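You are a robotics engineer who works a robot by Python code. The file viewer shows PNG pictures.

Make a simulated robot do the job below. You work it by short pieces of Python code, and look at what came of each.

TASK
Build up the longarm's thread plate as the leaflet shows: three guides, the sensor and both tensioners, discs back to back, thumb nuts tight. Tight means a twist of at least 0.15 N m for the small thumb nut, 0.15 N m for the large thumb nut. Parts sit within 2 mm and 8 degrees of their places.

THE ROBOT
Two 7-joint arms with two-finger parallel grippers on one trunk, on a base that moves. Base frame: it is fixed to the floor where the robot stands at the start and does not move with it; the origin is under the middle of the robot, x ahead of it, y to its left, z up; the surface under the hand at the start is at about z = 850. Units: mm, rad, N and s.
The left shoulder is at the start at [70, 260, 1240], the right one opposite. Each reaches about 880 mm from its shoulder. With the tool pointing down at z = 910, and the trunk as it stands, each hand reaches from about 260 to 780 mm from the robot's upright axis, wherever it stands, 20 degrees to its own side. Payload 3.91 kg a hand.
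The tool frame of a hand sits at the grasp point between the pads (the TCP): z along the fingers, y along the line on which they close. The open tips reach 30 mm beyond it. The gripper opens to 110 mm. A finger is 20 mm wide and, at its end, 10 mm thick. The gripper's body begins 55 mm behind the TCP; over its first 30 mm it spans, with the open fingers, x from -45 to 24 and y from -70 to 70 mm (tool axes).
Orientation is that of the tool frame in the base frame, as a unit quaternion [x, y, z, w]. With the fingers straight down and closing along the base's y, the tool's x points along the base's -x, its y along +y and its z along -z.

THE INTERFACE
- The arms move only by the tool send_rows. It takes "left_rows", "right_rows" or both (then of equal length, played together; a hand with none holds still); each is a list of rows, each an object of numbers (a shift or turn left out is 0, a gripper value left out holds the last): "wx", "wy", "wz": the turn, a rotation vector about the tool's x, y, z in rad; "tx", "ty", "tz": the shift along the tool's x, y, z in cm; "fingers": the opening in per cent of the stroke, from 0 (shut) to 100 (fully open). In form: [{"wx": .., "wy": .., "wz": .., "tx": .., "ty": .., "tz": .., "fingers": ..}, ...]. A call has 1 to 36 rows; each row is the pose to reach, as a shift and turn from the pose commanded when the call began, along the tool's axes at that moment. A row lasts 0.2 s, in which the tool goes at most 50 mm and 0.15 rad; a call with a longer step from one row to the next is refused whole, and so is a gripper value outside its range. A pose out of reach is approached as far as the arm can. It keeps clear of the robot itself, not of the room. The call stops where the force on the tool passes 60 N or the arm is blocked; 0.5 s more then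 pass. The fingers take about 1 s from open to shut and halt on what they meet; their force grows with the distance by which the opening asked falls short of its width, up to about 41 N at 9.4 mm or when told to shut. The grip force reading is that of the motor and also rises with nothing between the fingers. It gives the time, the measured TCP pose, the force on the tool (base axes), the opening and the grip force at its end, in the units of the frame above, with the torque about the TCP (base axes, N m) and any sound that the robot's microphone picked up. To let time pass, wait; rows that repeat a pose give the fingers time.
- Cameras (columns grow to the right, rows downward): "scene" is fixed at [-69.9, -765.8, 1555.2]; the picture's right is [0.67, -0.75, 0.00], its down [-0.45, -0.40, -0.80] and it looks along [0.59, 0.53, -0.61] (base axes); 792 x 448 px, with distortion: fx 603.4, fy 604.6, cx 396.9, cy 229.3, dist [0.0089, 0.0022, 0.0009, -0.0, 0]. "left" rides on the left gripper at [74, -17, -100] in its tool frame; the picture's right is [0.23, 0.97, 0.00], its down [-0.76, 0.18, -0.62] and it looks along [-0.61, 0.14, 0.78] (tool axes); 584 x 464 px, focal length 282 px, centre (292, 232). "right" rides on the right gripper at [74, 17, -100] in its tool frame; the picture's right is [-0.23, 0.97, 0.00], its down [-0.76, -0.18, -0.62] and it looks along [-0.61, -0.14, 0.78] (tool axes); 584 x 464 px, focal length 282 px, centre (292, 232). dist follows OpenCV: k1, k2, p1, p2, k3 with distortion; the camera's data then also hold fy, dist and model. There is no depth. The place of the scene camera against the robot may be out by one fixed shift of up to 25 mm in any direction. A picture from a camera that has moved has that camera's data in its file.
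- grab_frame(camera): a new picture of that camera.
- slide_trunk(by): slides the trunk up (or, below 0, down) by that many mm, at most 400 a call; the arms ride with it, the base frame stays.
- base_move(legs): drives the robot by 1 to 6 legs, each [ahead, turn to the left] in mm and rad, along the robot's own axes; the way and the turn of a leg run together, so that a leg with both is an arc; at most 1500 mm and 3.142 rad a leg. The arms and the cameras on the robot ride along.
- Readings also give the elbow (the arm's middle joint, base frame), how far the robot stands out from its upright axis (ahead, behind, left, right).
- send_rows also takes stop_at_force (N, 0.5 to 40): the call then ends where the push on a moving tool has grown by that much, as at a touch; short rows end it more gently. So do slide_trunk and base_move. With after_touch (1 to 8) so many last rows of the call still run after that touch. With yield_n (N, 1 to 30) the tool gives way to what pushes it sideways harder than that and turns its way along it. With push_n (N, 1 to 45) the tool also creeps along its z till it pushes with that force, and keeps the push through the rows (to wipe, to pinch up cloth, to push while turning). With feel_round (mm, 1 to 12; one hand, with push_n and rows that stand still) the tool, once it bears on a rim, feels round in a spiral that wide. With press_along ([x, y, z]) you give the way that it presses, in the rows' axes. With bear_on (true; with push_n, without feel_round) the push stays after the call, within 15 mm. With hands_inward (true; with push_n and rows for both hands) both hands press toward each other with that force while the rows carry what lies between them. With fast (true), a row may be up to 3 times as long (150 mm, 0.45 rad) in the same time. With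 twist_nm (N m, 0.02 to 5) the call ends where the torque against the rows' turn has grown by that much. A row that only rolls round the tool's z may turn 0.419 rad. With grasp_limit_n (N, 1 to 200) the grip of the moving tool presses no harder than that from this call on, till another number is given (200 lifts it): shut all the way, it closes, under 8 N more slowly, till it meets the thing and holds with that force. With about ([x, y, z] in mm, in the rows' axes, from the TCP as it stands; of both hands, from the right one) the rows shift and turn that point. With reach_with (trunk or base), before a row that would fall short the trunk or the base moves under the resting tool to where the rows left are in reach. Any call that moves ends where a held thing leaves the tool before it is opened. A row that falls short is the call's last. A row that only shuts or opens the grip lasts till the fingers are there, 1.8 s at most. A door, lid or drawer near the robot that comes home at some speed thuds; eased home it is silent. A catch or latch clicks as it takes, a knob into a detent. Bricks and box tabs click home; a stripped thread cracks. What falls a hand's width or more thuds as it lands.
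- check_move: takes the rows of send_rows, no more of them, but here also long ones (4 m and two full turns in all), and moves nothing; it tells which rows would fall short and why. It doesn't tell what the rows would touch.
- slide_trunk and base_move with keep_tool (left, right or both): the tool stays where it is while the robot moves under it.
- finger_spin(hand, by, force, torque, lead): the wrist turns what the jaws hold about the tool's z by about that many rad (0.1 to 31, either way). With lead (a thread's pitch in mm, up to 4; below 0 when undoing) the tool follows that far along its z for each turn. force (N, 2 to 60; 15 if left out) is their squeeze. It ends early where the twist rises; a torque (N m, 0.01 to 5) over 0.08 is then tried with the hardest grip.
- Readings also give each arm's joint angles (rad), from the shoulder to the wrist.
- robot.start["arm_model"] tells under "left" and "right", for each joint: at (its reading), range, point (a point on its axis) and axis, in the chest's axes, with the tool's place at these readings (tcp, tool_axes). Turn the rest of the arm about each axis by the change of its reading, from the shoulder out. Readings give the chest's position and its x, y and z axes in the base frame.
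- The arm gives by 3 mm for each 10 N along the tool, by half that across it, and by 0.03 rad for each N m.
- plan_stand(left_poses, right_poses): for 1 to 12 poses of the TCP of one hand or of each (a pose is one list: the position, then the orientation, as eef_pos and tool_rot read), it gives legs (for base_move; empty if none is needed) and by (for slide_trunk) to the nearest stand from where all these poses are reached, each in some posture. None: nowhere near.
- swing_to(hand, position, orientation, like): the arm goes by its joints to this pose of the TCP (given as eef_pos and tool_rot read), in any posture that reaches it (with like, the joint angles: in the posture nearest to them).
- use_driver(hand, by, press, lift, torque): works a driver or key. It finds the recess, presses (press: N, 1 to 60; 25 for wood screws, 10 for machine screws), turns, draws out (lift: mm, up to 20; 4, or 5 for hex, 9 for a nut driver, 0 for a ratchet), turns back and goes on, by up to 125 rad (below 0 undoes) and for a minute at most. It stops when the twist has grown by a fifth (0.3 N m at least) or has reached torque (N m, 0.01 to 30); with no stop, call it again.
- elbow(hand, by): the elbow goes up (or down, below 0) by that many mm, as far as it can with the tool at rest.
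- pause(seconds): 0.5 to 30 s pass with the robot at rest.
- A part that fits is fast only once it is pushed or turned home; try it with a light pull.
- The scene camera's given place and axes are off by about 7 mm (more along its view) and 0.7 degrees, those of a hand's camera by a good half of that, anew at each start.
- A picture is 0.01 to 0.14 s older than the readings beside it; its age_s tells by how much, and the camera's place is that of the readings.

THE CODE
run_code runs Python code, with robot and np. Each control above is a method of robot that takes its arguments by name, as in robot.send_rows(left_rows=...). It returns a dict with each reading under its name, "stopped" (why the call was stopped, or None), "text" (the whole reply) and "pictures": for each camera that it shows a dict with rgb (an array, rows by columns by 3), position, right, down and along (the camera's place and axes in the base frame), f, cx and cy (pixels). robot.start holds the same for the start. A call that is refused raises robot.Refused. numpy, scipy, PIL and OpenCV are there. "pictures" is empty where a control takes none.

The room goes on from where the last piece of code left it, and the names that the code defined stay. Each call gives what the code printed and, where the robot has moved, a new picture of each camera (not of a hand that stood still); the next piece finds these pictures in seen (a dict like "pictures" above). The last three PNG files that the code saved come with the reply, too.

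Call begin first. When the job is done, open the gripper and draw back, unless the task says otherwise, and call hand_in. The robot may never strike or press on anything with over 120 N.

Request:
begin()

```text
The code runs in /workdir/runs/start0.
t: 0.0
left_eef_pos: [550.8, 176.8, 1143.8]
left_tool_rot: [0.001, 1.0, 0.001, 0.0]
left_wrist_force: [0.0, 0.2, -0.2]
left_wrist_torque: [0.02, 0.02, 0.01]
left_grip_width: 110.0
left_finger_force: 0.0
left_joint angles: [2.084, 0.347, -1.871, 1.571, -1.459, 0.48, 2.747]
left_elbow: [393.1, 362.5, 1412.1]
right_eef_pos: [349.9, -165.1, 1231.2]
right_tool_rot: [0.0, 1.0, 0.001, 0.001]
right_wrist_force: [-0.2, -0.4, 0.0]
right_wrist_torque: [0.04, -0.01, -0.02]
right_grip_width: 110.3
right_finger_force: 0.1
right_joint angles: [2.412, 0.503, -1.627, 2.288, -1.302, 0.78, -2.838]
right_elbow: [300.5, -417.1, 1496.2]
trunk travel left (down, up): [-750.0, 190.0]
robot x, y, heading: [-2.2, 3.3, 0.001]
stands out: [602.0, 284.0, 436.0, 478.0]
chest position: [-1.1, 0.4, 1240.6]
chest axes: [[1.0, 0.0, -0.0002], [0.0, 1.0, 0.0], [0.0002, 0.0, 1.0]]
at 0 s; pictures: scene, right, left
```

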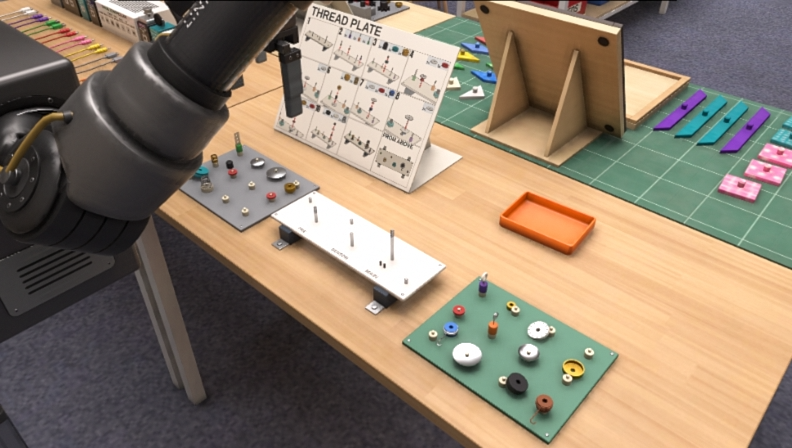

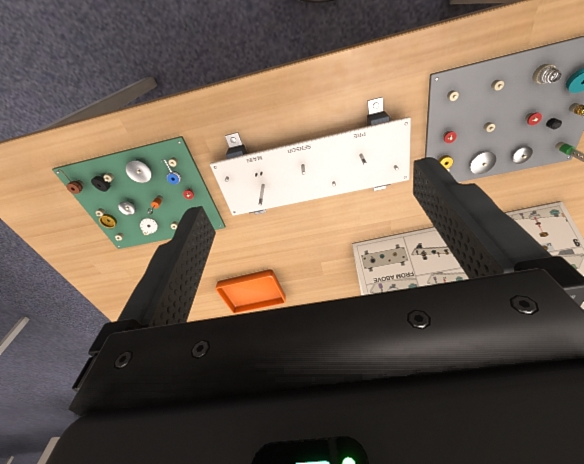

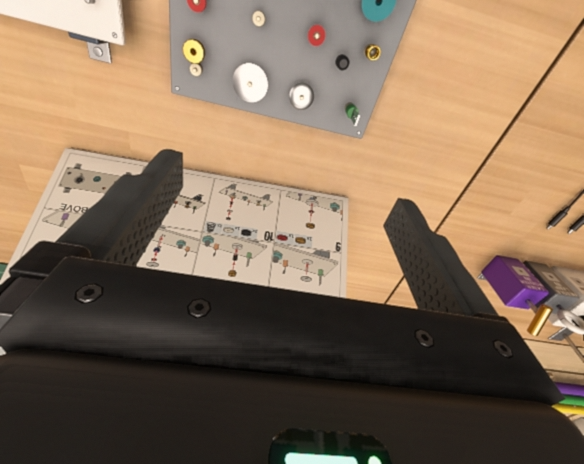

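```python
import numpy as np, cv2, time
from PIL import Image
from scipy.spatial.transform import Rotation as R
print(robot.start.keys())
for k,v in robot.start['pictures'].items():
    print(k,{kk:(vv if kk!='rgb' else vv.shape) for kk,vv in v.items()})
print(robot.start['arm_model'])
def crop(img,box,s,name):
    im=Image.fromarray(img).crop(box); im=im.resize((int(im.width*s),int(im.height*s)),Image.LANCZOS); im.save(name)
P=robot.start['pictures']
crop(P['scene']['rgb'],(260,0,480,200),5,'a.png')
crop(P['scene']['rgb'],(160,110,460,320),4,'b.png')
crop(P['scene']['rgb'],(390,250,630,448),5,'c.png')
```

```text
dict_keys(['stopped', 'text', 't', 'left_eef_pos', 'left_tool_rot', 'left_wrist_force', 'left_wrist_torque', 'left_grip_width', 'left_finger_force', 'left_joint angles', 'left_elbow', 'right_eef_pos', 'right_tool_rot', 'right_wrist_force', 'right_wrist_torque', 'right_grip_width', 'right_finger_force', 'right_joint angles', 'right_elbow', 'trunk travel left (down, up)', 'robot x, y, heading', 'stands out', 'chest position', 'chest axes', 'pictures', 'arm_model'])
scene {'position': array([ -69.9, -765.8, 1555.2]), 'right': array([ 0.6656, -0.7463,  0.    ]), 'down': array([-0.4517, -0.4028, -0.7961]), 'along': array([ 0.5942,  0.5299, -0.6052]), 'f': 603.4, 'cx': 396.9, 'cy': 229.3, 'fy': 604.6, 'dist': array([ 0.0089,  0.0022,  0.0009, -0.    ,  0.    ]), 'model': 'radial', 'age_s': 0.051, 'rgb': (448, 792, 3)}
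right {'position': array([ 274.6, -149.7, 1331.5]), 'right': array([0.2275, 0.9737, 0.003 ]), 'down': array([ 0.7606, -0.1797,  0.6239]), 'along': array([ 0.6081, -0.1396, -0.7815]), 'f': 282.4, 'cx': 292.0, 'cy': 232.0, 'age_s': 0.03, 'rgb': (464, 584, 3)}
left {'position': array([ 477.4,  159.1, 1243.4]), 'right': array([-2.275e-01,  9.737e-01, -4.000e-04]), 'down': array([0.7616, 0.1782, 0.6231]), 'along': array([ 0.6068,  0.1415, -0.7821]), 'f': 282.4, 'cx': 292.0, 'cy': 232.0, 'age_s': 0.033, 'rgb': (464, 584, 3)}
{'left': {'at': [2.08322, 0.3475, -1.87099, 1.57045, -1.45997, 0.47909, 2.74732], 'range': [[-1.15192, 2.96706], [-0.40143, 2.56563], [-2.56563, 2.56563], [0.03491, 2.51327], [-1.46608, 1.46608], [-2.00713, 2.00713], [-3.00197, 3.00197]], 'point': [[69.8, 187.8, 0.1], [69.8, 260.2, 0.1], [162.8, 298.8, 52.4], [393.1, 361.2, 171.5], [518.1, 163.4, 163.1], [551.1, 177.1, 94.3], [551.1, 177.1, 39.3]], 'axis': [[0.0, -1.0, 0.0], [-0.4904, 0.0, 0.8715], [-0.8194, -0.3406, -0.4611], [0.3807, 0.2781, -0.8819], [-0.8192, -0.3409, -0.4611], [-0.3841, 0.9233, -0.0001], [-0.0002, 0.0001, 1.0]], 'slides': [False, False, False, False, False, False, False], 'tcp': [551.1, 177.1, -95.7], 'tool_axes': [[-1.0, 0.0, -0.0002], [0.0, 1.0, -0.0001], [0.0002, -0.0001, -1.0]]}, 'right': {'at': [2.41292, 0.50265, -1.6263, 2.28743, -1.30271, 0.77946, -2.83738], 'range': [[-1.15192, 2.96706], [-0.40143, 2.56563], [-2.56563, 2.56563], [0.03491, 2.51327], [-1.46608, 1.46608], [-2.00713, 2.00713], [-3.00197, 3.00197]], 'point': [[69.8, -187.8, 0.1], [69.8, -260.1, 0.1], [136.0, -314.8, 74.3], [301.8, -415.3, 257.5], [297.1, -182.2, 236.0], [349.2, -165.8, 181.0], [349.3, -165.7, 126.0]], 'axis': [[0.0, -1.0, 0.0], [0.7461, 0.0, -0.6658], [0.5834, -0.4818, 0.6538], [-0.7272, 0.0487, 0.6847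], [0.6775, 0.2114, 0.7045], [-0.2992, 0.9542, 0.0013], [0.0017, 0.0019, -1.0]], 'slides': [False, False, False, False, False, False, False], 'tcp': [349.6, -165.4, -9.0], 'tool_axes': [[-1.0, 0.0004, -0.0017], [0.0004, 1.0, 0.0019], [0.0017, 0.0019, -1.0]]}}
at 0 s; pictures: a.png, b.png, c.png
```

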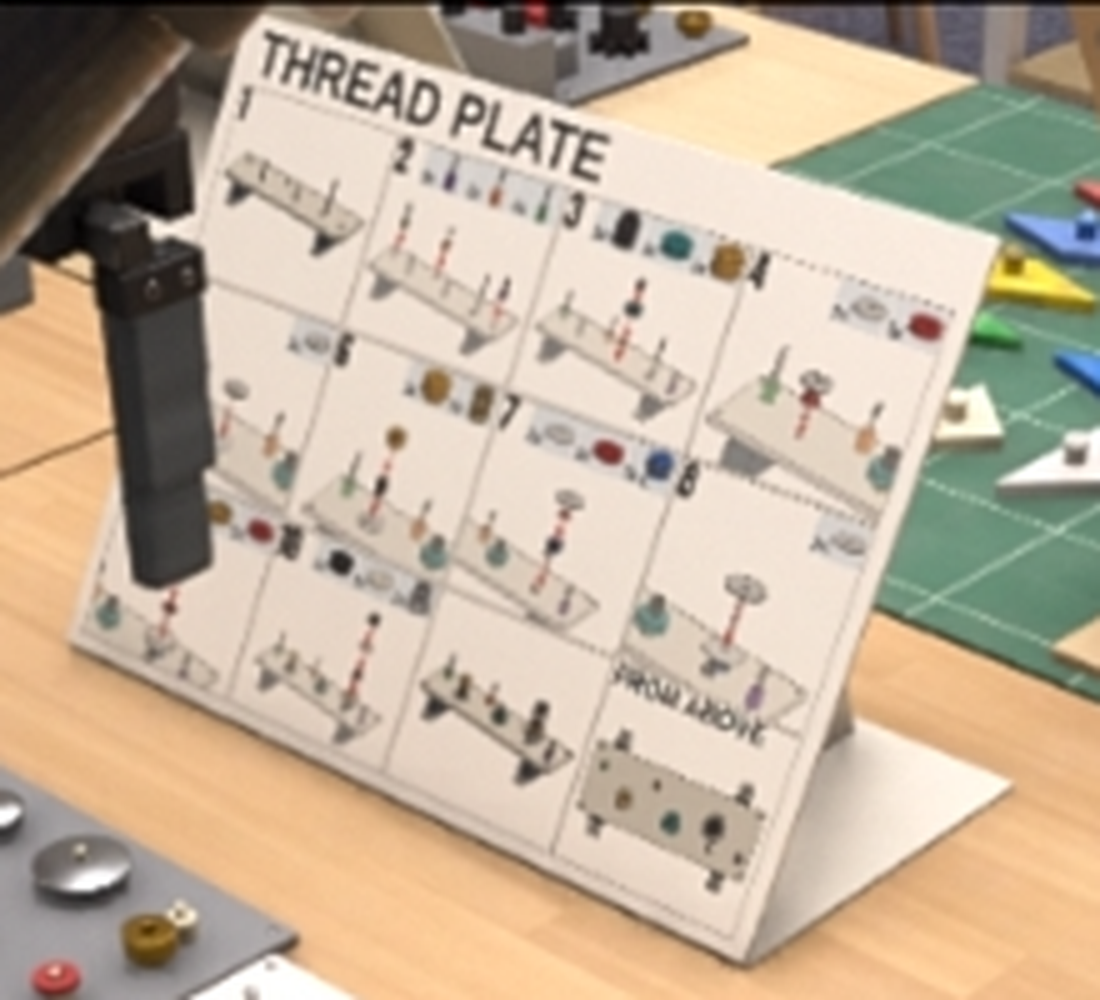

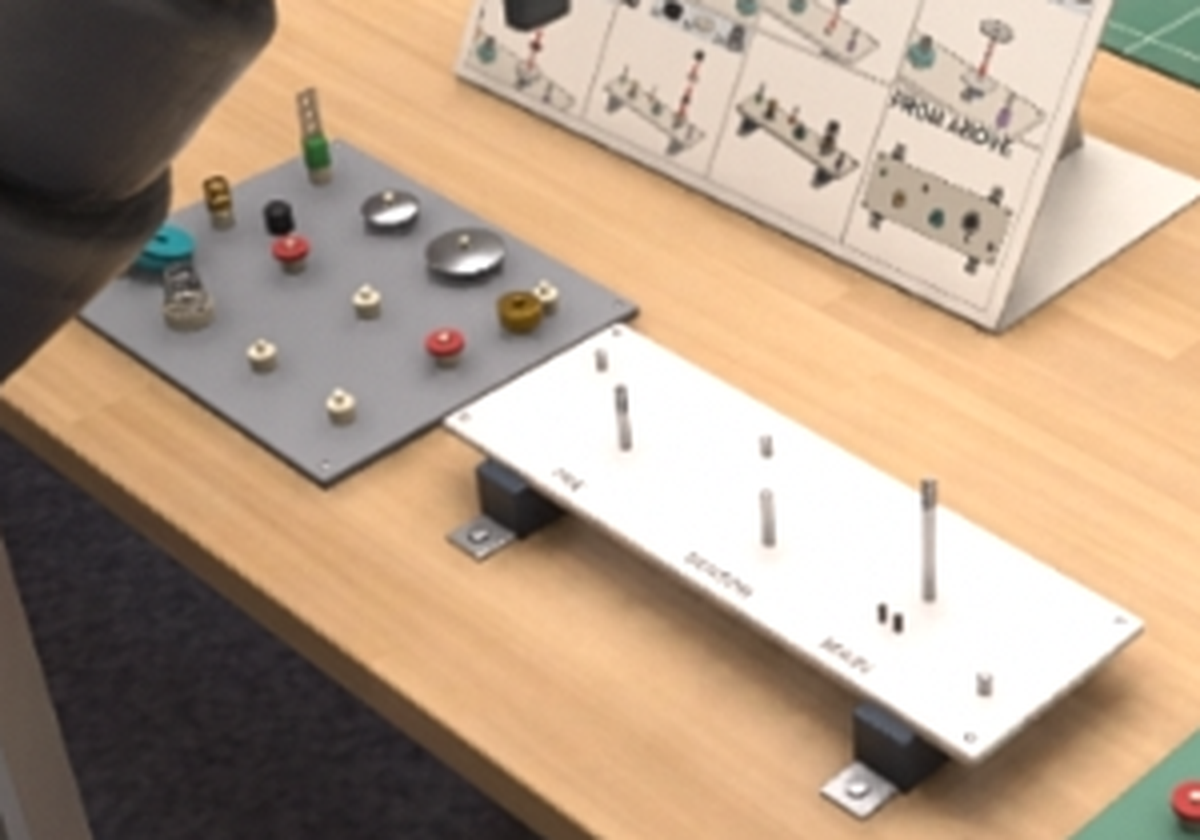

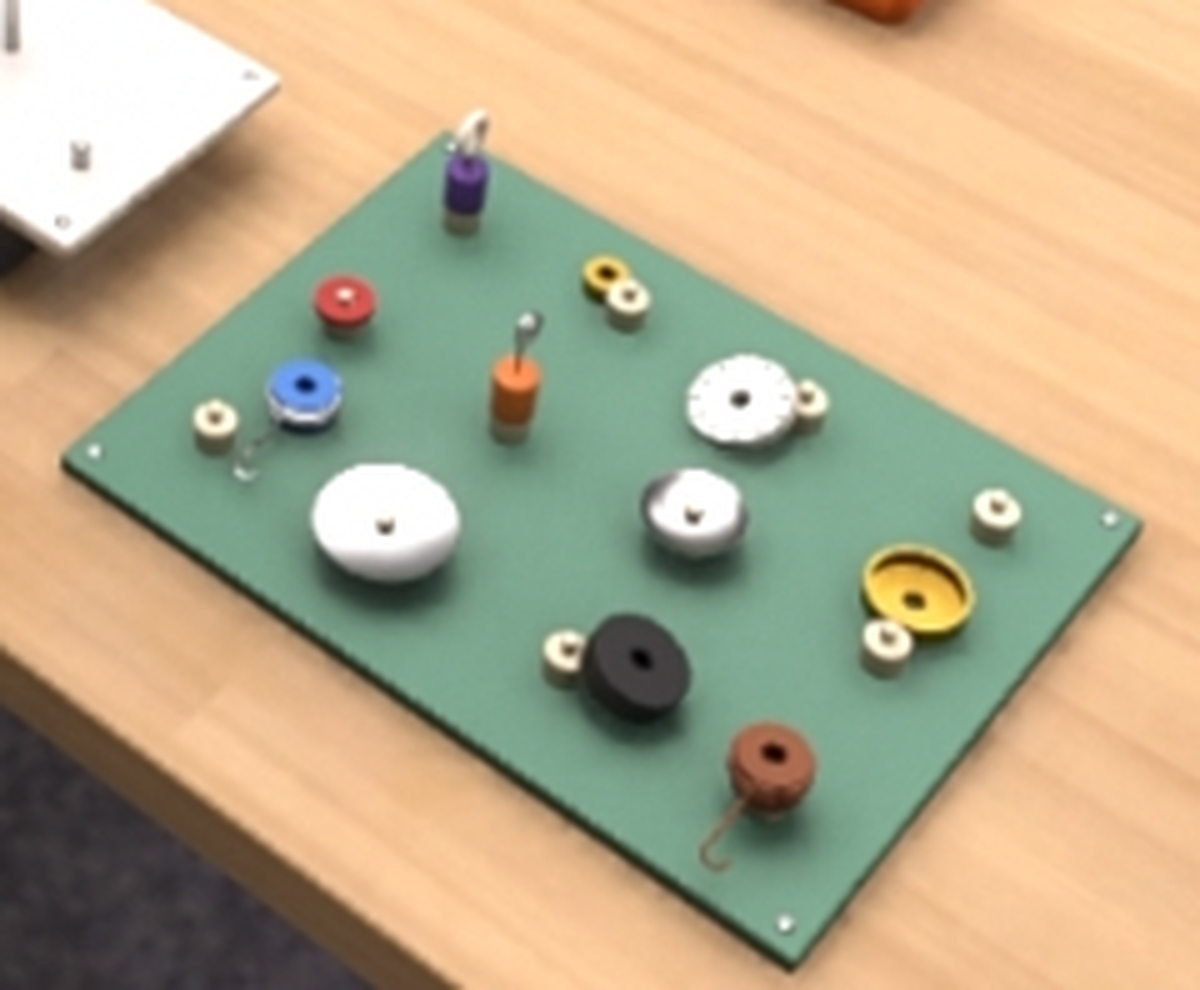

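```python
lib = r'''
import numpy as np, cv2, os, time, pickle
from PIL import Image, ImageDraw
from scipy.spatial.transform import Rotation as R
np.set_printoptions(precision=2,suppress=True,linewidth=160)
def crop(img,box,s,name,rot=False,grid=0,marks=None):
    im=Image.fromarray(img).crop(box); im=im.resize((int(im.width*s),int(im.height*s)),Image.BICUBIC)
    d=ImageDraw.Draw(im)
    if grid:
        for x in range((box[0]//grid+1)*grid,box[2],grid):
            X=(x-box[0]+0.5)*s; d.line([(X,0),(X,8)],fill=(255,0,0)); d.text((X+2,8),str(x),fill=(255,0,0))
        for y in range((box[1]//grid+1)*grid,box[3],grid):
            Y=(y-box[1]+0.5)*s; d.line([(0,Y),(8,Y)],fill=(255,0,0)); d.text((10,Y-5),str(y),fill=(255,0,0))
    if marks is not None:
        for m in marks:
            X=(m[0]-box[0]+0.5)*s;Y=(m[1]-box[1]+0.5)*s
            d.line([(X-5,Y),(X+5,Y)],fill=(255,0,255));d.line([(X,Y-5),(X,Y+5)],fill=(255,0,255))
    if rot: im=im.rotate(180)
    if name: im.save(name)
    return im
def ray(p,u,v):
    fy=p.get('fy',p['f'])
    x=(u-p['cx'])/p['f'];y=(v-p['cy'])/fy
    if 'dist' in p:
        K=np.array([[p['f'],0,p['cx']],[0,fy,p['cy']],[0,0,1]])
        x,y=cv2.undistortPoints(np.array([[[u,v]]],float),K,np.array(p['dist']))[0,0]
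    d=p['along']+x*p['right']+y*p['down']
    return np.array(p['position'],float),d/np.linalg.norm(d)
def atz(p,u,v,z):
    o,d=ray(p,u,v); return o+d*(z-o[2])/d[2]
def proj(p,X):
    X=np.asarray(X,float);d=X-p['position']
    z=d@p['along'];x=d@p['right']/z;y=d@p['down']/z
    if 'dist' in p:
        k1,k2,p1,p2,k3=p['dist'];r2=x*x+y*y;c=1+k1*r2+k2*r2*r2+k3*r2**3
        x,y=x*c+2*p1*x*y+p2*(r2+2*x*x),y*c+p1*(r2+2*y*y)+2*p2*x*y
    return np.stack([p['cx']+p['f']*x,p['cy']+p.get('fy',p['f'])*y],-1)
def tri(obs):
    A=np.zeros((3,3));b=np.zeros(3)
    for p,u,v in obs:
        o,d=ray(p,u,v);M=np.eye(3)-np.outer(d,d);A+=M;b+=M@o
    X=np.linalg.solve(A,b)
    return X,[np.round(proj(p,X)-[u,v],1) for p,u,v in obs]
'''
open('lib0.py','w').write(lib); exec(lib)
S=P['scene']
for n,uv in dict(lbl=(274.5,128),lbr=(409.5,192),lback=(462.5,157),g1=(402.5,342),g2=(548,443),g3=(618,355),g4=(479,276),gr1=(241,231),gr2=(319,188),gr3=(244,145),tray=(547,225),foot1=(279.5,244),foot2=(374,307)).items():
    print(n,atz(S,*uv,850))
Rr=P['right']
print(tri([(S,392,230),(Rr,260.5,204)]))
print(tri([(S,392,260),(Rr,263,186)]))
print(tri([(S,401,299),(Rr,210,163)]))
print(tri([(S,271,215),(Rr,411,118)]))
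print(tri([(S,374,307),(Rr,233,140)]))
print(tri([(S,279.5,244),(Rr,375.5,105)]))
print(tri([(S,409.5,192),(Rr,353,243)]))
```

```text
lbl [729.62 353.31 850.  ]
lbr [736.62 -82.05 850.  ]
lback [926.52 -78.63 850.  ]
g1 [ 413.27 -346.54  850.  ]
g2 [ 408.79 -605.39  850.  ]
g3 [ 611.22 -606.98  850.  ]
g4 [ 617.54 -345.53  850.  ]
gr1 [419.    71.88 850.  ]
gr2 [620.36  71.21 850.  ]
gr3 [627.33 340.21 850.  ]
tray [ 827.54 -357.34  850.  ]
foot1 [442.51 -14.59 850.  ]
foot2 [ 439.4  -260.94  850.  ]
(array([ 494.73, -249.4 ,  970.05]), [array([-1.1,  1.1]), array([-0.1,  1.6])])
(array([ 495.27, -250.36,  909.59]), [array([-0.2,  0.2]), array([0. , 0.3])])
(array([ 436.78, -321.53,  908.01]), [array([-0.4,  0.3]), array([0. , 0.5])])
(array([433.49, -13.41, 920.67]), [array([-0.5,  0.2]), array([-0.3,  0.7])])
(array([ 418.93, -280.83,  877.82]), [array([-0.2,  0.1]), array([0. , 0.2])])
(array([414.8 , -54.03, 887.18]), [array([-0.3,  0.1]), array([-0.1,  0.5])])
(array([ 694.5 , -112.45,  878.45]), [array([-2. ,  2.5]), array([-0.,  3.])])
at 0 s; pictures: none, as the robot has not moved
```

```python
lib1 = r'''
ST=dict(robot.start)
def upd(r):
    for k,v in r.items():
        if k!='pictures': ST[k]=v
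    return r
def pos(h): return np.array(ST[h+'_eef_pos'],float)
def rot(h): return R.from_quat(ST[h+'_tool_rot'])
DOWN=R.from_quat([0,1,0,0])
def RD(yaw=0,pitch=0,roll=0):
    # degrees; yaw about base z; pitch>0 swings the fingers toward the hand's forward (+x at yaw 0)
    return R.from_euler('z',yaw,degrees=True)*R.from_euler('y',-pitch,degrees=True)*R.from_euler('x',roll,degrees=True)*DOWN
def mkrow(t,w,f=None):
    r=dict(tx=float(t[0])/10,ty=float(t[1])/10,tz=float(t[2])/10,wx=float(w[0]),wy=float(w[1]),wz=float(w[2]))
    if f is not None: r['fingers']=float(np.clip(f/1.1,0,100))
    return r
def rows_to(h,p=None,Q=None,f=None,step=30,astep=0.12,nmin=1,hold=0):
    p0=pos(h);R0=rot(h)
    t=np.zeros(3) if p is None else R0.inv().apply(np.asarray(p,float)-p0)
    w=np.zeros(3) if Q is None else (R0.inv()*Q).as_rotvec()
    n=max(nmin,int(np.ceil(np.linalg.norm(t)/step)),int(np.ceil(np.linalg.norm(w)/astep)))
    return [mkrow(t*i/n,w*i/n,f) for i in list(range(1,n+1))+[n]*hold]
def rep(h,tag=''):
    e=(rot(h)*DOWN.inv()).as_euler('ZYX',degrees=True)
    print(tag,h,'t',ST['t'],'p',pos(h),'ypr',np.round([e[0],-e[1],e[2]],1),'F',np.array(ST[h+'_wrist_force']),'T',np.array(ST[h+'_wrist_torque']),'w',ST[h+'_grip_width'],'gf',ST[h+'_finger_force'],'stop',ST.get('stopped'))
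def send(h,rows,**k):
    r=upd(robot.send_rows(**{h+'_rows':rows},**k)); return r
def extra(r):
    known=('t:','left_','right_','trunk travel','robot x','stands out','chest ')
    s=[l for l in r['text'].split('\n') if l.strip() and not l.startswith(known)]
    if s: print('  >>',' | '.join(s))
def move(h,p=None,Q=None,f=None,step=30,astep=0.12,nmin=1,hold=0,quiet=False,**k):
    rows=rows_to(h,p,Q,f,step,astep,nmin,hold)
    while len(rows)>36:
        r=send(h,rows[:30],**k)
        if r['stopped']: 
            rep(h);extra(r);return r
        rows=rows_to(h,p,Q,f,step,astep,1,hold)
    r=send(h,rows,**k)
    if not quiet or r['stopped']: rep(h);extra(r)
    return r
def chk(h,p,Q):
    r=robot.check_move(**{h+'_rows':rows_to(h,p,Q,step=50,astep=0.15)[:36]}); print(r['text'][:700]); return r
def grip(h,f,**k):
    r=send(h,[mkrow([0,0,0],[0,0,0],f)],**k); rep(h);extra(r); return r
PICS={}
def snap(cam,name=None):
    r=robot.grab_frame(camera=cam); p=dict(r['pictures'][cam])
    if cam!='scene': p['tp']=pos(cam);p['tq']=rot(cam).as_quat();p['w']=ST[cam+'_grip_width']
    p['cam']=cam
    if name: PICS[name]=p
    return p
def jo(h): return np.array(ST[h+'_joint angles'])
'''
open('lib1.py','w').write(lib1); exec(lib1)
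rep('left');rep('right')
snap('right','r0');snap('left','l0');snap('scene','s0')
chk('left',[600,130,1130],RD(0,48))
```

```text
left t 0.0 p [ 550.8  176.8 1143.8] ypr [-0.1 -0.   0.1] F [ 0.   0.2 -0.2] T [0.02 0.02 0.01] w 110.0 gf 0.0 stop None
 right t 0.0 p [ 349.9 -165.1 1231.2] ypr [-0.   0.1  0.1] F [-0.2 -0.4  0. ] T [ 0.04 -0.01 -0.02] w 110.3 gf 0.1 stop None
left hand would fall short: row 4, 5, 6 (row 4: joint 5, 7 at its end (1 is at the shoulder); short by 7.0 mm and 0.105 rad; another posture of the arm reaches the last pose; with reach_with the robot looks for a place from which the rows are in reach)
at 0 s; pictures: scene
```

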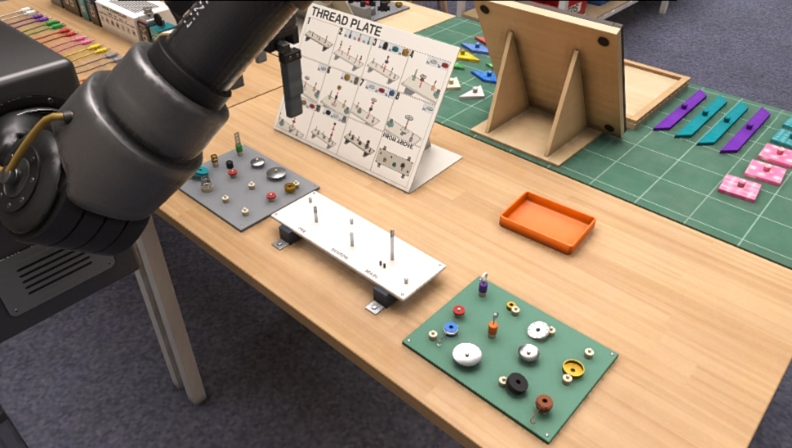

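```python
lib2 = r'''
from scipy.optimize import least_squares
AM=robot.start['arm_model']
def fk(h,q,chest=None,full=False):
    m=AM[h];Rm=np.eye(3);t=np.zeros(3);pts=[]
    for i in range(7):
        a=np.array(m['axis'][i]);a=a/np.linalg.norm(a);p=np.array(m['point'][i])
        pts.append(Rm@p+t)
        Ri=R.from_rotvec(a*(q[i]-m['at'][i])).as_matrix()
        t=t+Rm@(p-Ri@p);Rm=Rm@Ri
    C=np.array(ST['chest axes']).T;c=np.array(ST['chest position']) if chest is None else np.array(chest)
    X=C@(Rm@np.array(m['tcp'])+t)+c;Q=R.from_matrix(C@Rm@np.array(m['tool_axes']).T)
    if full: return X,Q,np.array([C@p+c for p in pts])
    return X,Q
def ik(h,p,Q,q0,chest=None,wc=3.0):
    rg=np.array(AM[h]['range']);mid=rg.mean(1);hw=(rg[:,1]-rg[:,0])/2
    def f(q):
        X,Qq=fk(h,q,chest)
        return np.r_[X-p,300*(Q.inv()*Qq).as_rotvec(),wc*((q-mid)/hw)**3]
    s=least_squares(f,np.clip(q0,rg[:,0]+1e-3,rg[:,1]-1e-3),bounds=(rg[:,0],rg[:,1]),max_nfev=60)
    return s.x,np.linalg.norm(s.fun[:6]),np.min(hw-abs(s.x-mid))
def iks(h,p,Q,n=12,chest=None):
    rg=np.array(AM[h]['range']);out=[];rs=np.random.RandomState(0)
    for i in range(n):
        q0=jo(h) if i==0 else rs.uniform(rg[:,0],rg[:,1])
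        q,e,m=ik(h,np.array(p,float),Q,q0,chest)
        if e<2 and not any(np.abs(q-o[0]).max()<0.25 for o in out): out.append((q,e,m))
    for q,e,m in out: print(q,'err %.1f margin %.2f'%(e,m),'elbow',fk(h,q,chest,True)[2][3].round())
    return out
'''
open('lib2.py','w').write(lib2); exec(lib2)
print(fk('left',jo('left'))[0],fk('right',jo('right'))[0])
t0=time.time()
for h,p,Q in [('left',[600,130,1130],RD(0,48)),('left',[520,180,900],RD(0)),('left',[500,-130,950],RD(0)),('right',[500,-130,950],RD(0)),('right',[500,-470,900],RD(0)),('right',[600,30,1130],RD(0,48))]:
    print(h,p);iks(h,p,Q)
print(time.time()-t0)
```

```text
[ 549.82  177.01 1145.08] [ 348.3  -165.17 1231.06]
left [600, 130, 1130]
[ 0.87  0.16 -0.68  2.06  0.36 -2.01  0.35] err 0.1 margin 0.00 elbow [ 373.  303. 1018.]
[ 2.19  0.23 -2.15  2.03 -1.07 -0.46 -2.97] err 0.0 margin 0.03 elbow [ 382.  322. 1445.]
left [520, 180, 900]
[ 1.65  0.39 -1.99  1.7  -1.17  0.02  2.87] err 0.0 margin 0.13 elbow [ 430.  377. 1257.]
left [500, -130, 950]
[ 1.63 -0.4  -1.81  0.97 -1.38  0.19  2.95] err 0.7 margin 0.00 elbow [ 405.   85. 1252.]
right [500, -130, 950]
right [500, -470, 900]
[1.87 0.07 2.39 1.67 0.71 0.23 3.  ] err 0.1 margin 0.00 elbow [ 435. -308. 1330.]
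right [600, 30, 1130]
[ 2.18 -0.19 -2.1   1.69 -1.11 -0.28 -2.84] err 0.0 margin 0.17 elbow [ 378. -163. 1439.]
[ 1.05 -0.07 -0.98  1.76  0.36 -1.96  0.65] err 0.1 margin 0.04 elbow [ 403. -206. 1068.]
10.628029823303223
at 0 s; pictures: none, as the robot has not moved
```

```python
lib2 = r'''
from scipy.optimize import least_squares
AM=robot.start['arm_model']
def _rod(a,th):
    K=np.array([[0,-a[2],a[1]],[a[2],0,-a[0]],[-a[1],a[0],0]]);return np.eye(3)+np.sin(th)*K+(1-np.cos(th))*K@K
_AX={h:np.array(AM[h]['axis'])/np.linalg.norm(AM[h]['axis'],axis=1)[:,None] for h in AM}
_PT={h:np.array(AM[h]['point']) for h in AM}
def fk(h,q,chest=None):
    m=AM[h];Rm=np.array(ST['chest axes']).T;t=np.array(ST['chest position'],float) if chest is None else np.array(chest,float);pts=[];ax=[]
    for i in range(7):
        a=_AX[h][i];p=_PT[h][i]
        pts.append(Rm@p+t);ax.append(Rm@a)
        Ri=_rod(a,q[i]-m['at'][i])
        t=t+Rm@(p-Ri@p);Rm=Rm@Ri
    return Rm@np.array(m['tcp'])+t,Rm@np.array(m['tool_axes']).T,np.array(pts),np.array(ax)
def ik(h,p,Q,q0,chest=None):
    rg=np.array(AM[h]['range']);mid=rg.mean(1);hw=(rg[:,1]-rg[:,0])/2;q=np.clip(q0,rg[:,0],rg[:,1]);Qm=Q.as_matrix()
    for it in range(80):
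        X,M,pts,ax=fk(h,q,chest)
        e=np.r_[p-X,300*cv2.Rodrigues(Qm@M.T)[0].ravel()]
        J=np.r_[np.cross(ax,X-pts).T,300*ax.T]
        Ji=J.T@np.linalg.inv(J@J.T+100*np.eye(6))
        g=-((q-mid)/hw)**5*(0.4 if it<65 else 0)
        dq=Ji@e+(np.eye(7)-np.linalg.pinv(J)@J)@g
        dq*=min(1,0.4/max(1e-9,abs(dq).max()));q=np.clip(q+dq,rg[:,0],rg[:,1])
    return q,np.linalg.norm(e),np.min(hw-abs(q-mid))
def iks(h,p,Q,n=10,chest=None):
    rg=np.array(AM[h]['range']);out=[];rs=np.random.RandomState(0)
    for i in range(n):
        q0=jo(h) if i==0 else rs.uniform(rg[:,0],rg[:,1])
        q,e,m=ik(h,np.array(p,float),Q,q0,chest)
        if e<2 and not any(np.abs(q-o[0]).max()<0.25 for o in out): out.append((q,e,m))
    for q,e,m in out: print('   ',q,'err %.1f margin %.2f'%(e,m),'elbow',fk(h,q,chest)[2][3].round())
    return out
'''
open('lib2.py','w').write(lib2); exec(lib2)
t0=time.time()
for h,p,Q in [('left',[600,200,1130],RD(-15,48)),('left',[640,200,1060],RD(180,-80)),('left',[520,180,900],RD(180)),('left',[500,-130,950],RD(180)),('left',[500,-250,950],RD(180)),('right',[500,-130,950],RD(180)),('right',[500,-470,900],RD(180)),('right',[500,200,900],RD(180)),('right',[640,30,1060],RD(180,-80))]:
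    print(h,p);iks(h,p,Q)
print(time.time()-t0)
```

```text
left [600, 200, 1130]
    [ 1.87  0.71 -1.68  2.09 -1.14 -0.51  2.62] err 0.0 margin 0.32 elbow [ 364.  483. 1328.]
    [-0.96  2.53  0.96  2.1  -0.78 -0.46  2.69] err 0.0 margin 0.03 elbow [ 345.  456. 1412.]
left [640, 200, 1060]
    [ 1.93  0.28 -2.48  2.03 -0.77 -1.39  0.06] err 0.0 margin 0.09 elbow [ 423.  348. 1346.]
    [ 1.15  0.63 -1.74  2.    1.16 -1.19 -2.56] err 0.0 margin 0.30 elbow [ 362.  458. 1104.]
    [ 0.32 -0.2  -0.1   2.04  0.31 -0.94  2.76] err 0.0 margin 0.21 elbow [214. 184. 898.]
left [520, 180, 900]
    [ 1.65  0.39 -1.99  1.7  -1.18  0.02 -0.27] err 0.0 margin 0.29 elbow [ 430.  377. 1256.]
left [500, -130, 950]
left [500, -250, 950]
right [500, -130, 950]
    [ 1.78  0.28 -2.    1.8  -1.16  0.11 -0.08] err 0.0 margin 0.30 elbow [ 435. -339. 1305.]
right [500, -470, 900]
    [ 1.61  1.   -1.92  1.58 -1.25  0.02 -0.99] err 0.0 margin 0.21 elbow [ 297. -563. 1239.]
    [ 1.68 -0.06  2.04  1.61  1.1   0.09  0.03] err 0.0 margin 0.34 elbow [ 447. -264. 1268.]
right [500, 200, 900]
right [640, 30, 1060]
    [ 1.39  0.09 -1.68  1.68 -0.58 -1.6  -0.88] err 0.0 margin 0.41 elbow [ 442. -261. 1170.]
    [ 0.51 -0.36 -0.77  1.61  1.08 -0.66  2.65] err 0.0 margin 0.05 elbow [ 258. -108.  949.]
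    [ 1.41  0.1  -1.77  1.7  -0.23 -1.59 -1.14] err 0.0 margin 0.41 elbow [ 442. -268. 1175.]
    [ 1.43  0.1  -1.9   1.7   0.21 -1.59 -1.45] err 0.0 margin 0.41 elbow [ 443. -268. 1179.]
4.610749959945679
at 0 s; pictures: none, as the robot has not moved
```

```python
r=move('left',[560,170,1140],RD(-15,46))
print(jo('left'))
p=snap('left','lf1')
crop(p['rgb'],(0,0,584,300),2.5,'a.png',rot=True)
```

```text
left t 2.1 p [ 560.7  170.2 1140.4] ypr [-14.6  46.   -0.3] F [0. 0. 0.] T [ 0.03  0.   -0.01] w 110.0 gf 0.0 stop None
  >> left joints allow a turn about the tool's z of: [5.934, 0.0]
[ 2.11  0.58 -1.92  2.22 -1.09 -0.46  2.92]
at 2 s; pictures: scene, left, a.png
```

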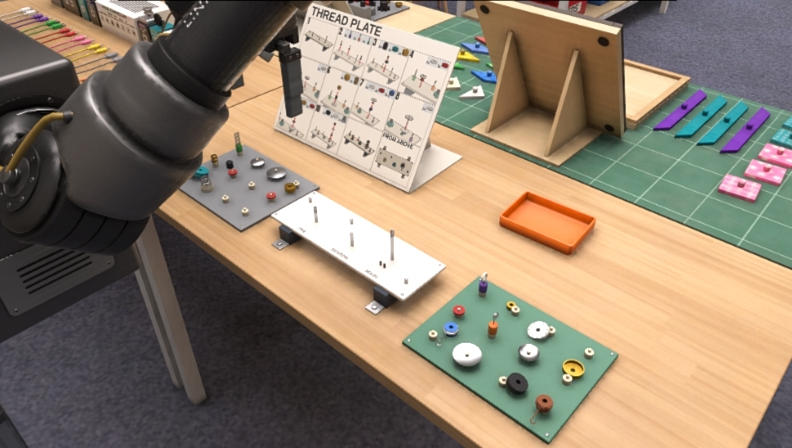

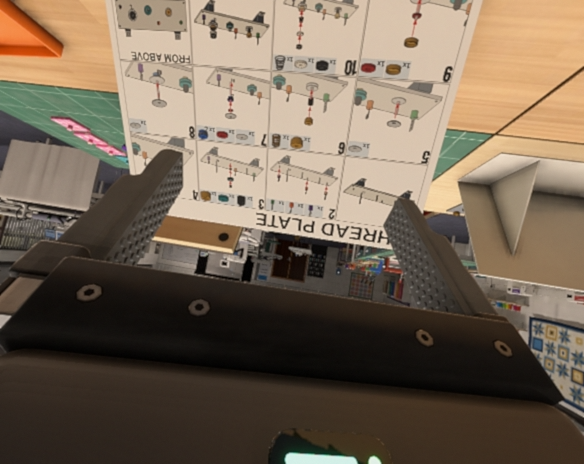

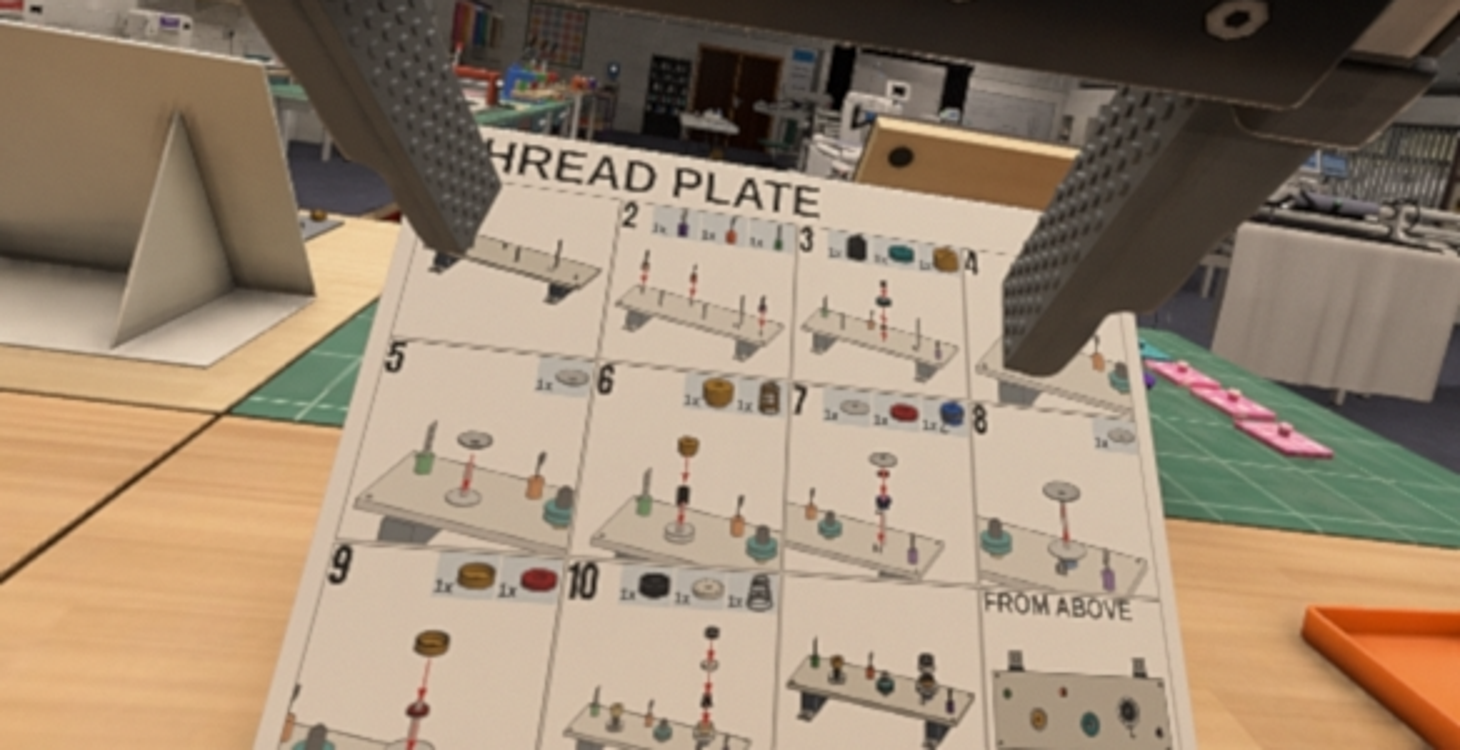

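```python
L=PICS['lf1'];pts=[]
for a,b in [((329,70.4),(342,148)),((397.6,96),(191.6,132)),((318,108.4),(351.2,67.2)),((374.8,42),(261.2,204)),((340.6,31.6),(332,213.6))]:
    X,e=tri([(S,a[0]-.5,a[1]-.5),(L,b[0]-.5,b[1]-.5)]);print(X,e);pts.append(X)
pts=np.array(pts);c0=pts.mean(0);n0=np.linalg.svd(pts-c0)[2][2];n0*=-np.sign(n0[0]);print(c0,n0)
def onplane(p,u,v,c,n):
    o,d=ray(p,u,v);return o+d*((c-o)@n)/(d@n)
for uv in [(313,3),(460,48),(409.5,192),(274.5,128)]: print(onplane(S,*uv,c0,n0))
```

```text
[ 774.28  191.3  1019.54] [array([-0.6,  5. ]), array([-0.2,  9.2])]
[ 779.64   -5.93 1018.99] [array([-1. ,  4.8]), array([0.9, 7.8])]
[725.27 185.35 949.83] [array([-1.8,  4.2]), array([-1.8, 10.7])]
[ 823.27   93.74 1093.15] [array([0.2, 5.4]), array([0.9, 7.7])]
[ 821.66  193.76 1092.28] [array([0.6, 5.2]), array([1. , 7.9])]
[ 784.82  131.64 1034.76] [-0.83 -0.03  0.55]
[ 846.27  305.49 1135.38]
[ 856.2  -102.22 1130.52]
[ 694.37 -117.86  886.94]
[683.64 288.95 890.56]
at 2 s; pictures: none, as the robot has not moved
```

```python
r=move('left',[630,140,1085],RD(-15,46))
print(jo('left'))
p=snap('left','lf2')
crop(p['rgb'],(0,0,584,300),2.5,'a.png',rot=True)
```

```text
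left t 3.6 p [ 629.1  141.6 1082.1] ypr [-15.3  46.1   0.5] F [-0.5 -0.7  0.1] T [ 0.04 -0.01  0.  ] w 110.0 gf 0.1 stop None
  >> left joints allow a turn about the tool's z of: [5.76, -0.349]
[ 1.9   0.49 -1.93  1.93 -0.94 -0.53  2.67]
at 4 s; pictures: scene, left, a.png
```

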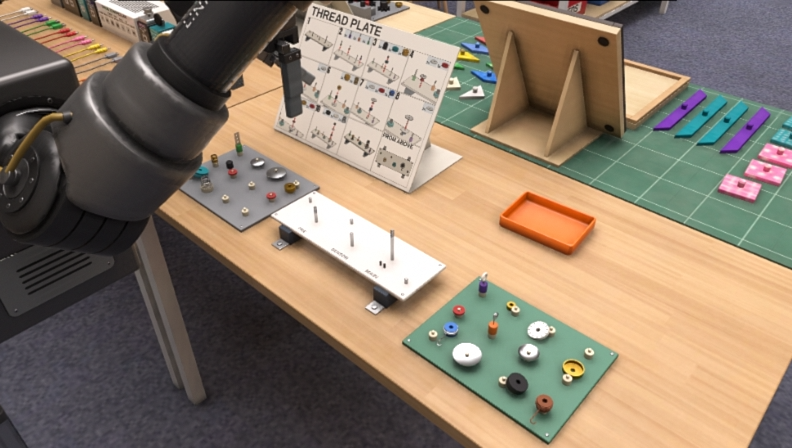

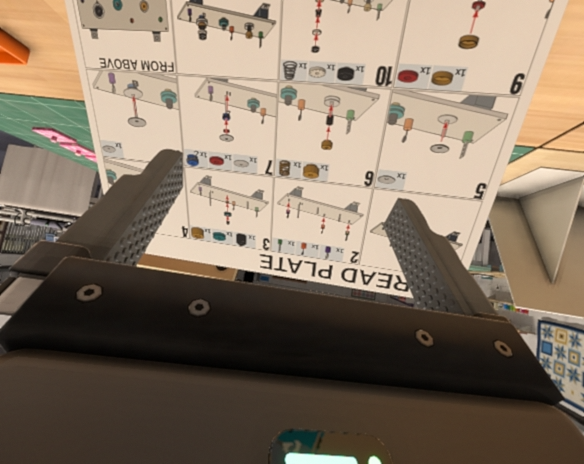

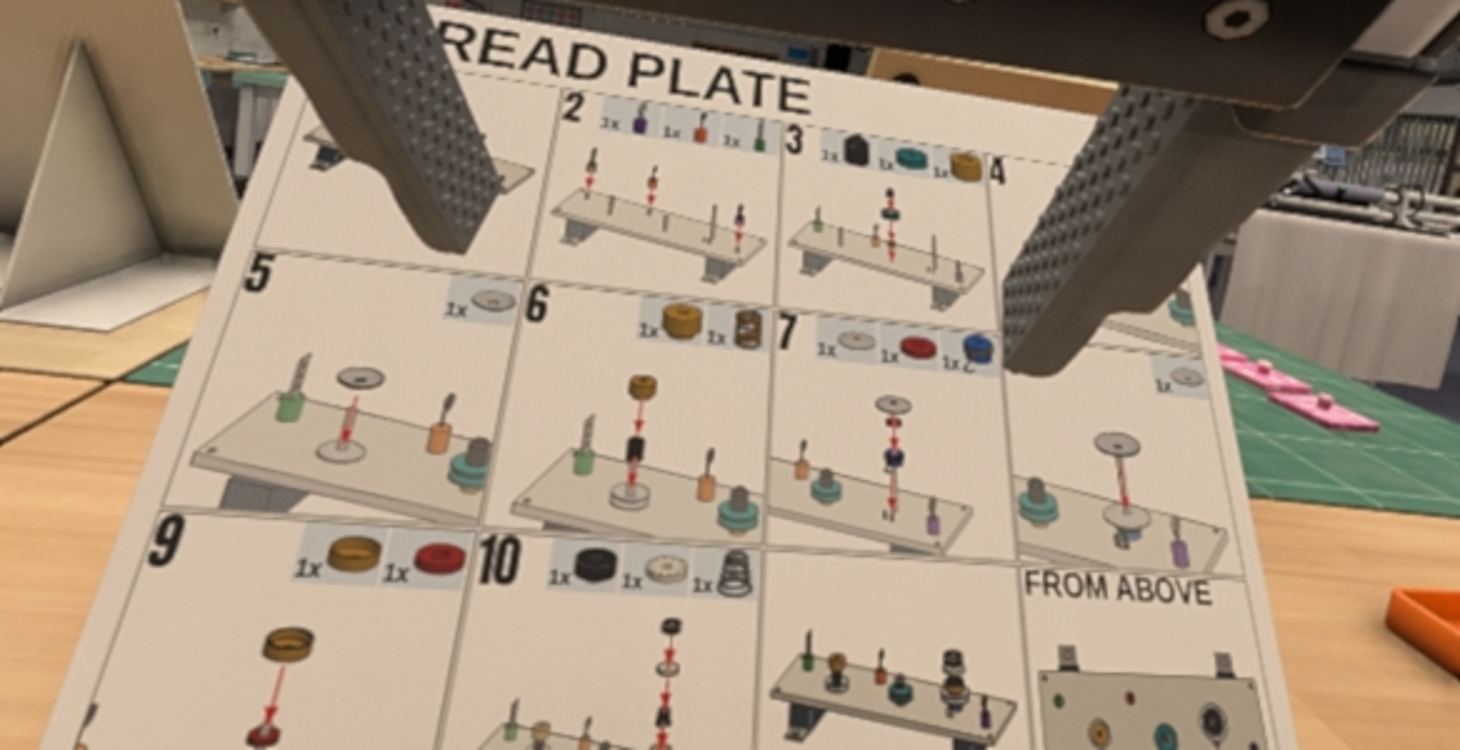

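```python
def match(pa,pb,maska=None,ratio=0.75):
    sift=cv2.SIFT_create()
    ga=cv2.resize(cv2.cvtColor(pa['rgb'],cv2.COLOR_RGB2GRAY),None,fx=2,fy=2,interpolation=cv2.INTER_CUBIC);gb=cv2.resize(cv2.cvtColor(pb['rgb'],cv2.COLOR_RGB2GRAY),None,fx=2,fy=2,interpolation=cv2.INTER_CUBIC)
    ka,da=sift.detectAndCompute(ga,None);kb,db=sift.detectAndCompute(gb,None)
    ms=cv2.BFMatcher().knnMatch(da,db,k=2)
    A=np.array([ka[m.queryIdx].pt for m,n in ms if m.distance<ratio*n.distance]);B=np.array([kb[m.trainIdx].pt for m,n in ms if m.distance<ratio*n.distance])
    return (A-0.5)/2,(B-0.5)/2
A,B=match(PICS['lf1'],PICS['lf2'])
k=(A[:,0]>130)&(A[:,0]<430)&(A[:,1]<230)&(np.linalg.norm(A-B,axis=1)>2)
H,inl=cv2.findHomography(A[k],B[k],cv2.RANSAC,1.0);A=A[k][inl.ravel()>0];B=B[k][inl.ravel()>0]
T=[tri([(PICS['lf1'],*a),(PICS['lf2'],*b)]) for a,b in zip(A,B)]
X=np.array([t[0] for t in T]);print(len(X),np.mean([t[1] for t in T],0))
c1=X.mean(0);n1=np.linalg.svd(X-c1)[2][2];n1*=-np.sign(n1[0]);print(c1,n1,np.std((X-c1)@n1),(c1-c0)@n0)
L=PICS['lf2']
for nm,(a,b) in dict(c25=(527,278),c37=(775,308),c9=(163,510),c10=(478,528),c11=(764,547),c12=(1020,566),t2=(560,88)).items(): print(nm,onplane(L,584-a/2.5-.5,300-b/2.5-.5,c1,n1))
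```

```text
437 [[-0.14 -0.13]
 [ 0.14  0.17]]
[773.83 100.23 987.02] [-0.85 -0.    0.52] 12.879457282911725 -16.481150475596873
c25 [ 789.18  195.48 1012.21]
c37 [ 789.51   93.15 1012.48]
c9 [740.78 295.   933.79]
c10 [742.12 194.26 935.69]
c11 [743.01  92.45 936.88]
c12 [743.55  -8.05 937.48]
t2 [ 835.9   198.54 1088.19]
at 4 s; pictures: none, as the robot has not moved
```

```python
CAMT={'left':np.array([74,-17,-100.]),'right':np.array([74,17,-100.])}
c1=np.array([789.3,144.,1012.3]);n1=np.array([-0.852,0,0.523]);n1/=np.linalg.norm(n1)
ey=np.array([0,-1.,0]);ez=np.cross(ey,n1);ez*=-np.sign(ez[2])  # downward in the sheet
def panel(r,c): return np.array([789.3,195.5,1012.3])+ey*(101.5*(c-0.5))+ez*(90*(r-0.5))
def rect(p,cen,w=125,hh=110,s=8):
    gx,gy=np.meshgrid((np.arange(w*s)-w*s/2)/s,(np.arange(hh*s)-hh*s/2)/s)
    X=cen+gx[...,None]*ey+gy[...,None]*ez
    uv=proj(p,X).astype(np.float32)
    return cv2.remap(p['rgb'],uv[...,0],uv[...,1],cv2.INTER_LANCZOS4)
def look_panel(h,r,c,yaw,d=178,pitch=46):
    Q=RD(yaw,pitch);cam=panel(r,c)+n1*d
    tcp=cam-Q.apply(CAMT[h])
    tips=np.array([tcp+Q.apply([x,y,30]) for x in(-10,10) for y in(-65,65)])
    print('tcp',tcp,'clear',((tips-c1)@n1).min(),'zmin',tips[:,2].min())
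    move(h,tcp,Q)
    p=snap(h,'pan%d_%s'%(r,c));return p
p=look_panel('left',0,1,-8)
Image.fromarray(rect(p,panel(0,1))).save('a.png')
p=look_panel('left',0,2,-8)
Image.fromarray(rect(p,panel(0,2))).save('b.png')
print(jo('left'))
```

```text
tcp [ 785.65  144.42 1127.54] clear 24.475315629049064 zmin 1099.5034364539642
 left t 5.4 p [ 784.   143.7 1130.3] ypr [-7.9 45.7 -0.4] F [0.3 0.1 0. ] T [0.03 0.   0.  ] w 110.0 gf 0.0 stop None
  >> left joints allow a turn about the tool's z of: [5.76, -4.363]
tcp [ 785.65   42.92 1127.54] clear 24.475315629049064 zmin 1099.5034364539642
 left t 6.8 p [ 787.2   44.3 1127. ] ypr [-8. 46.  0.] F [-0.7  0.1 -0.1] T [-0.01 -0.02  0.01] w 110.0 gf 0.1 stop None
  >> left joints allow a turn about the tool's z of: [5.934, -3.665]
[ 1.84  0.02 -1.91  0.98 -0.91 -0.19  2.43]
at 7 s; pictures: scene, left, a.png, b.png
```

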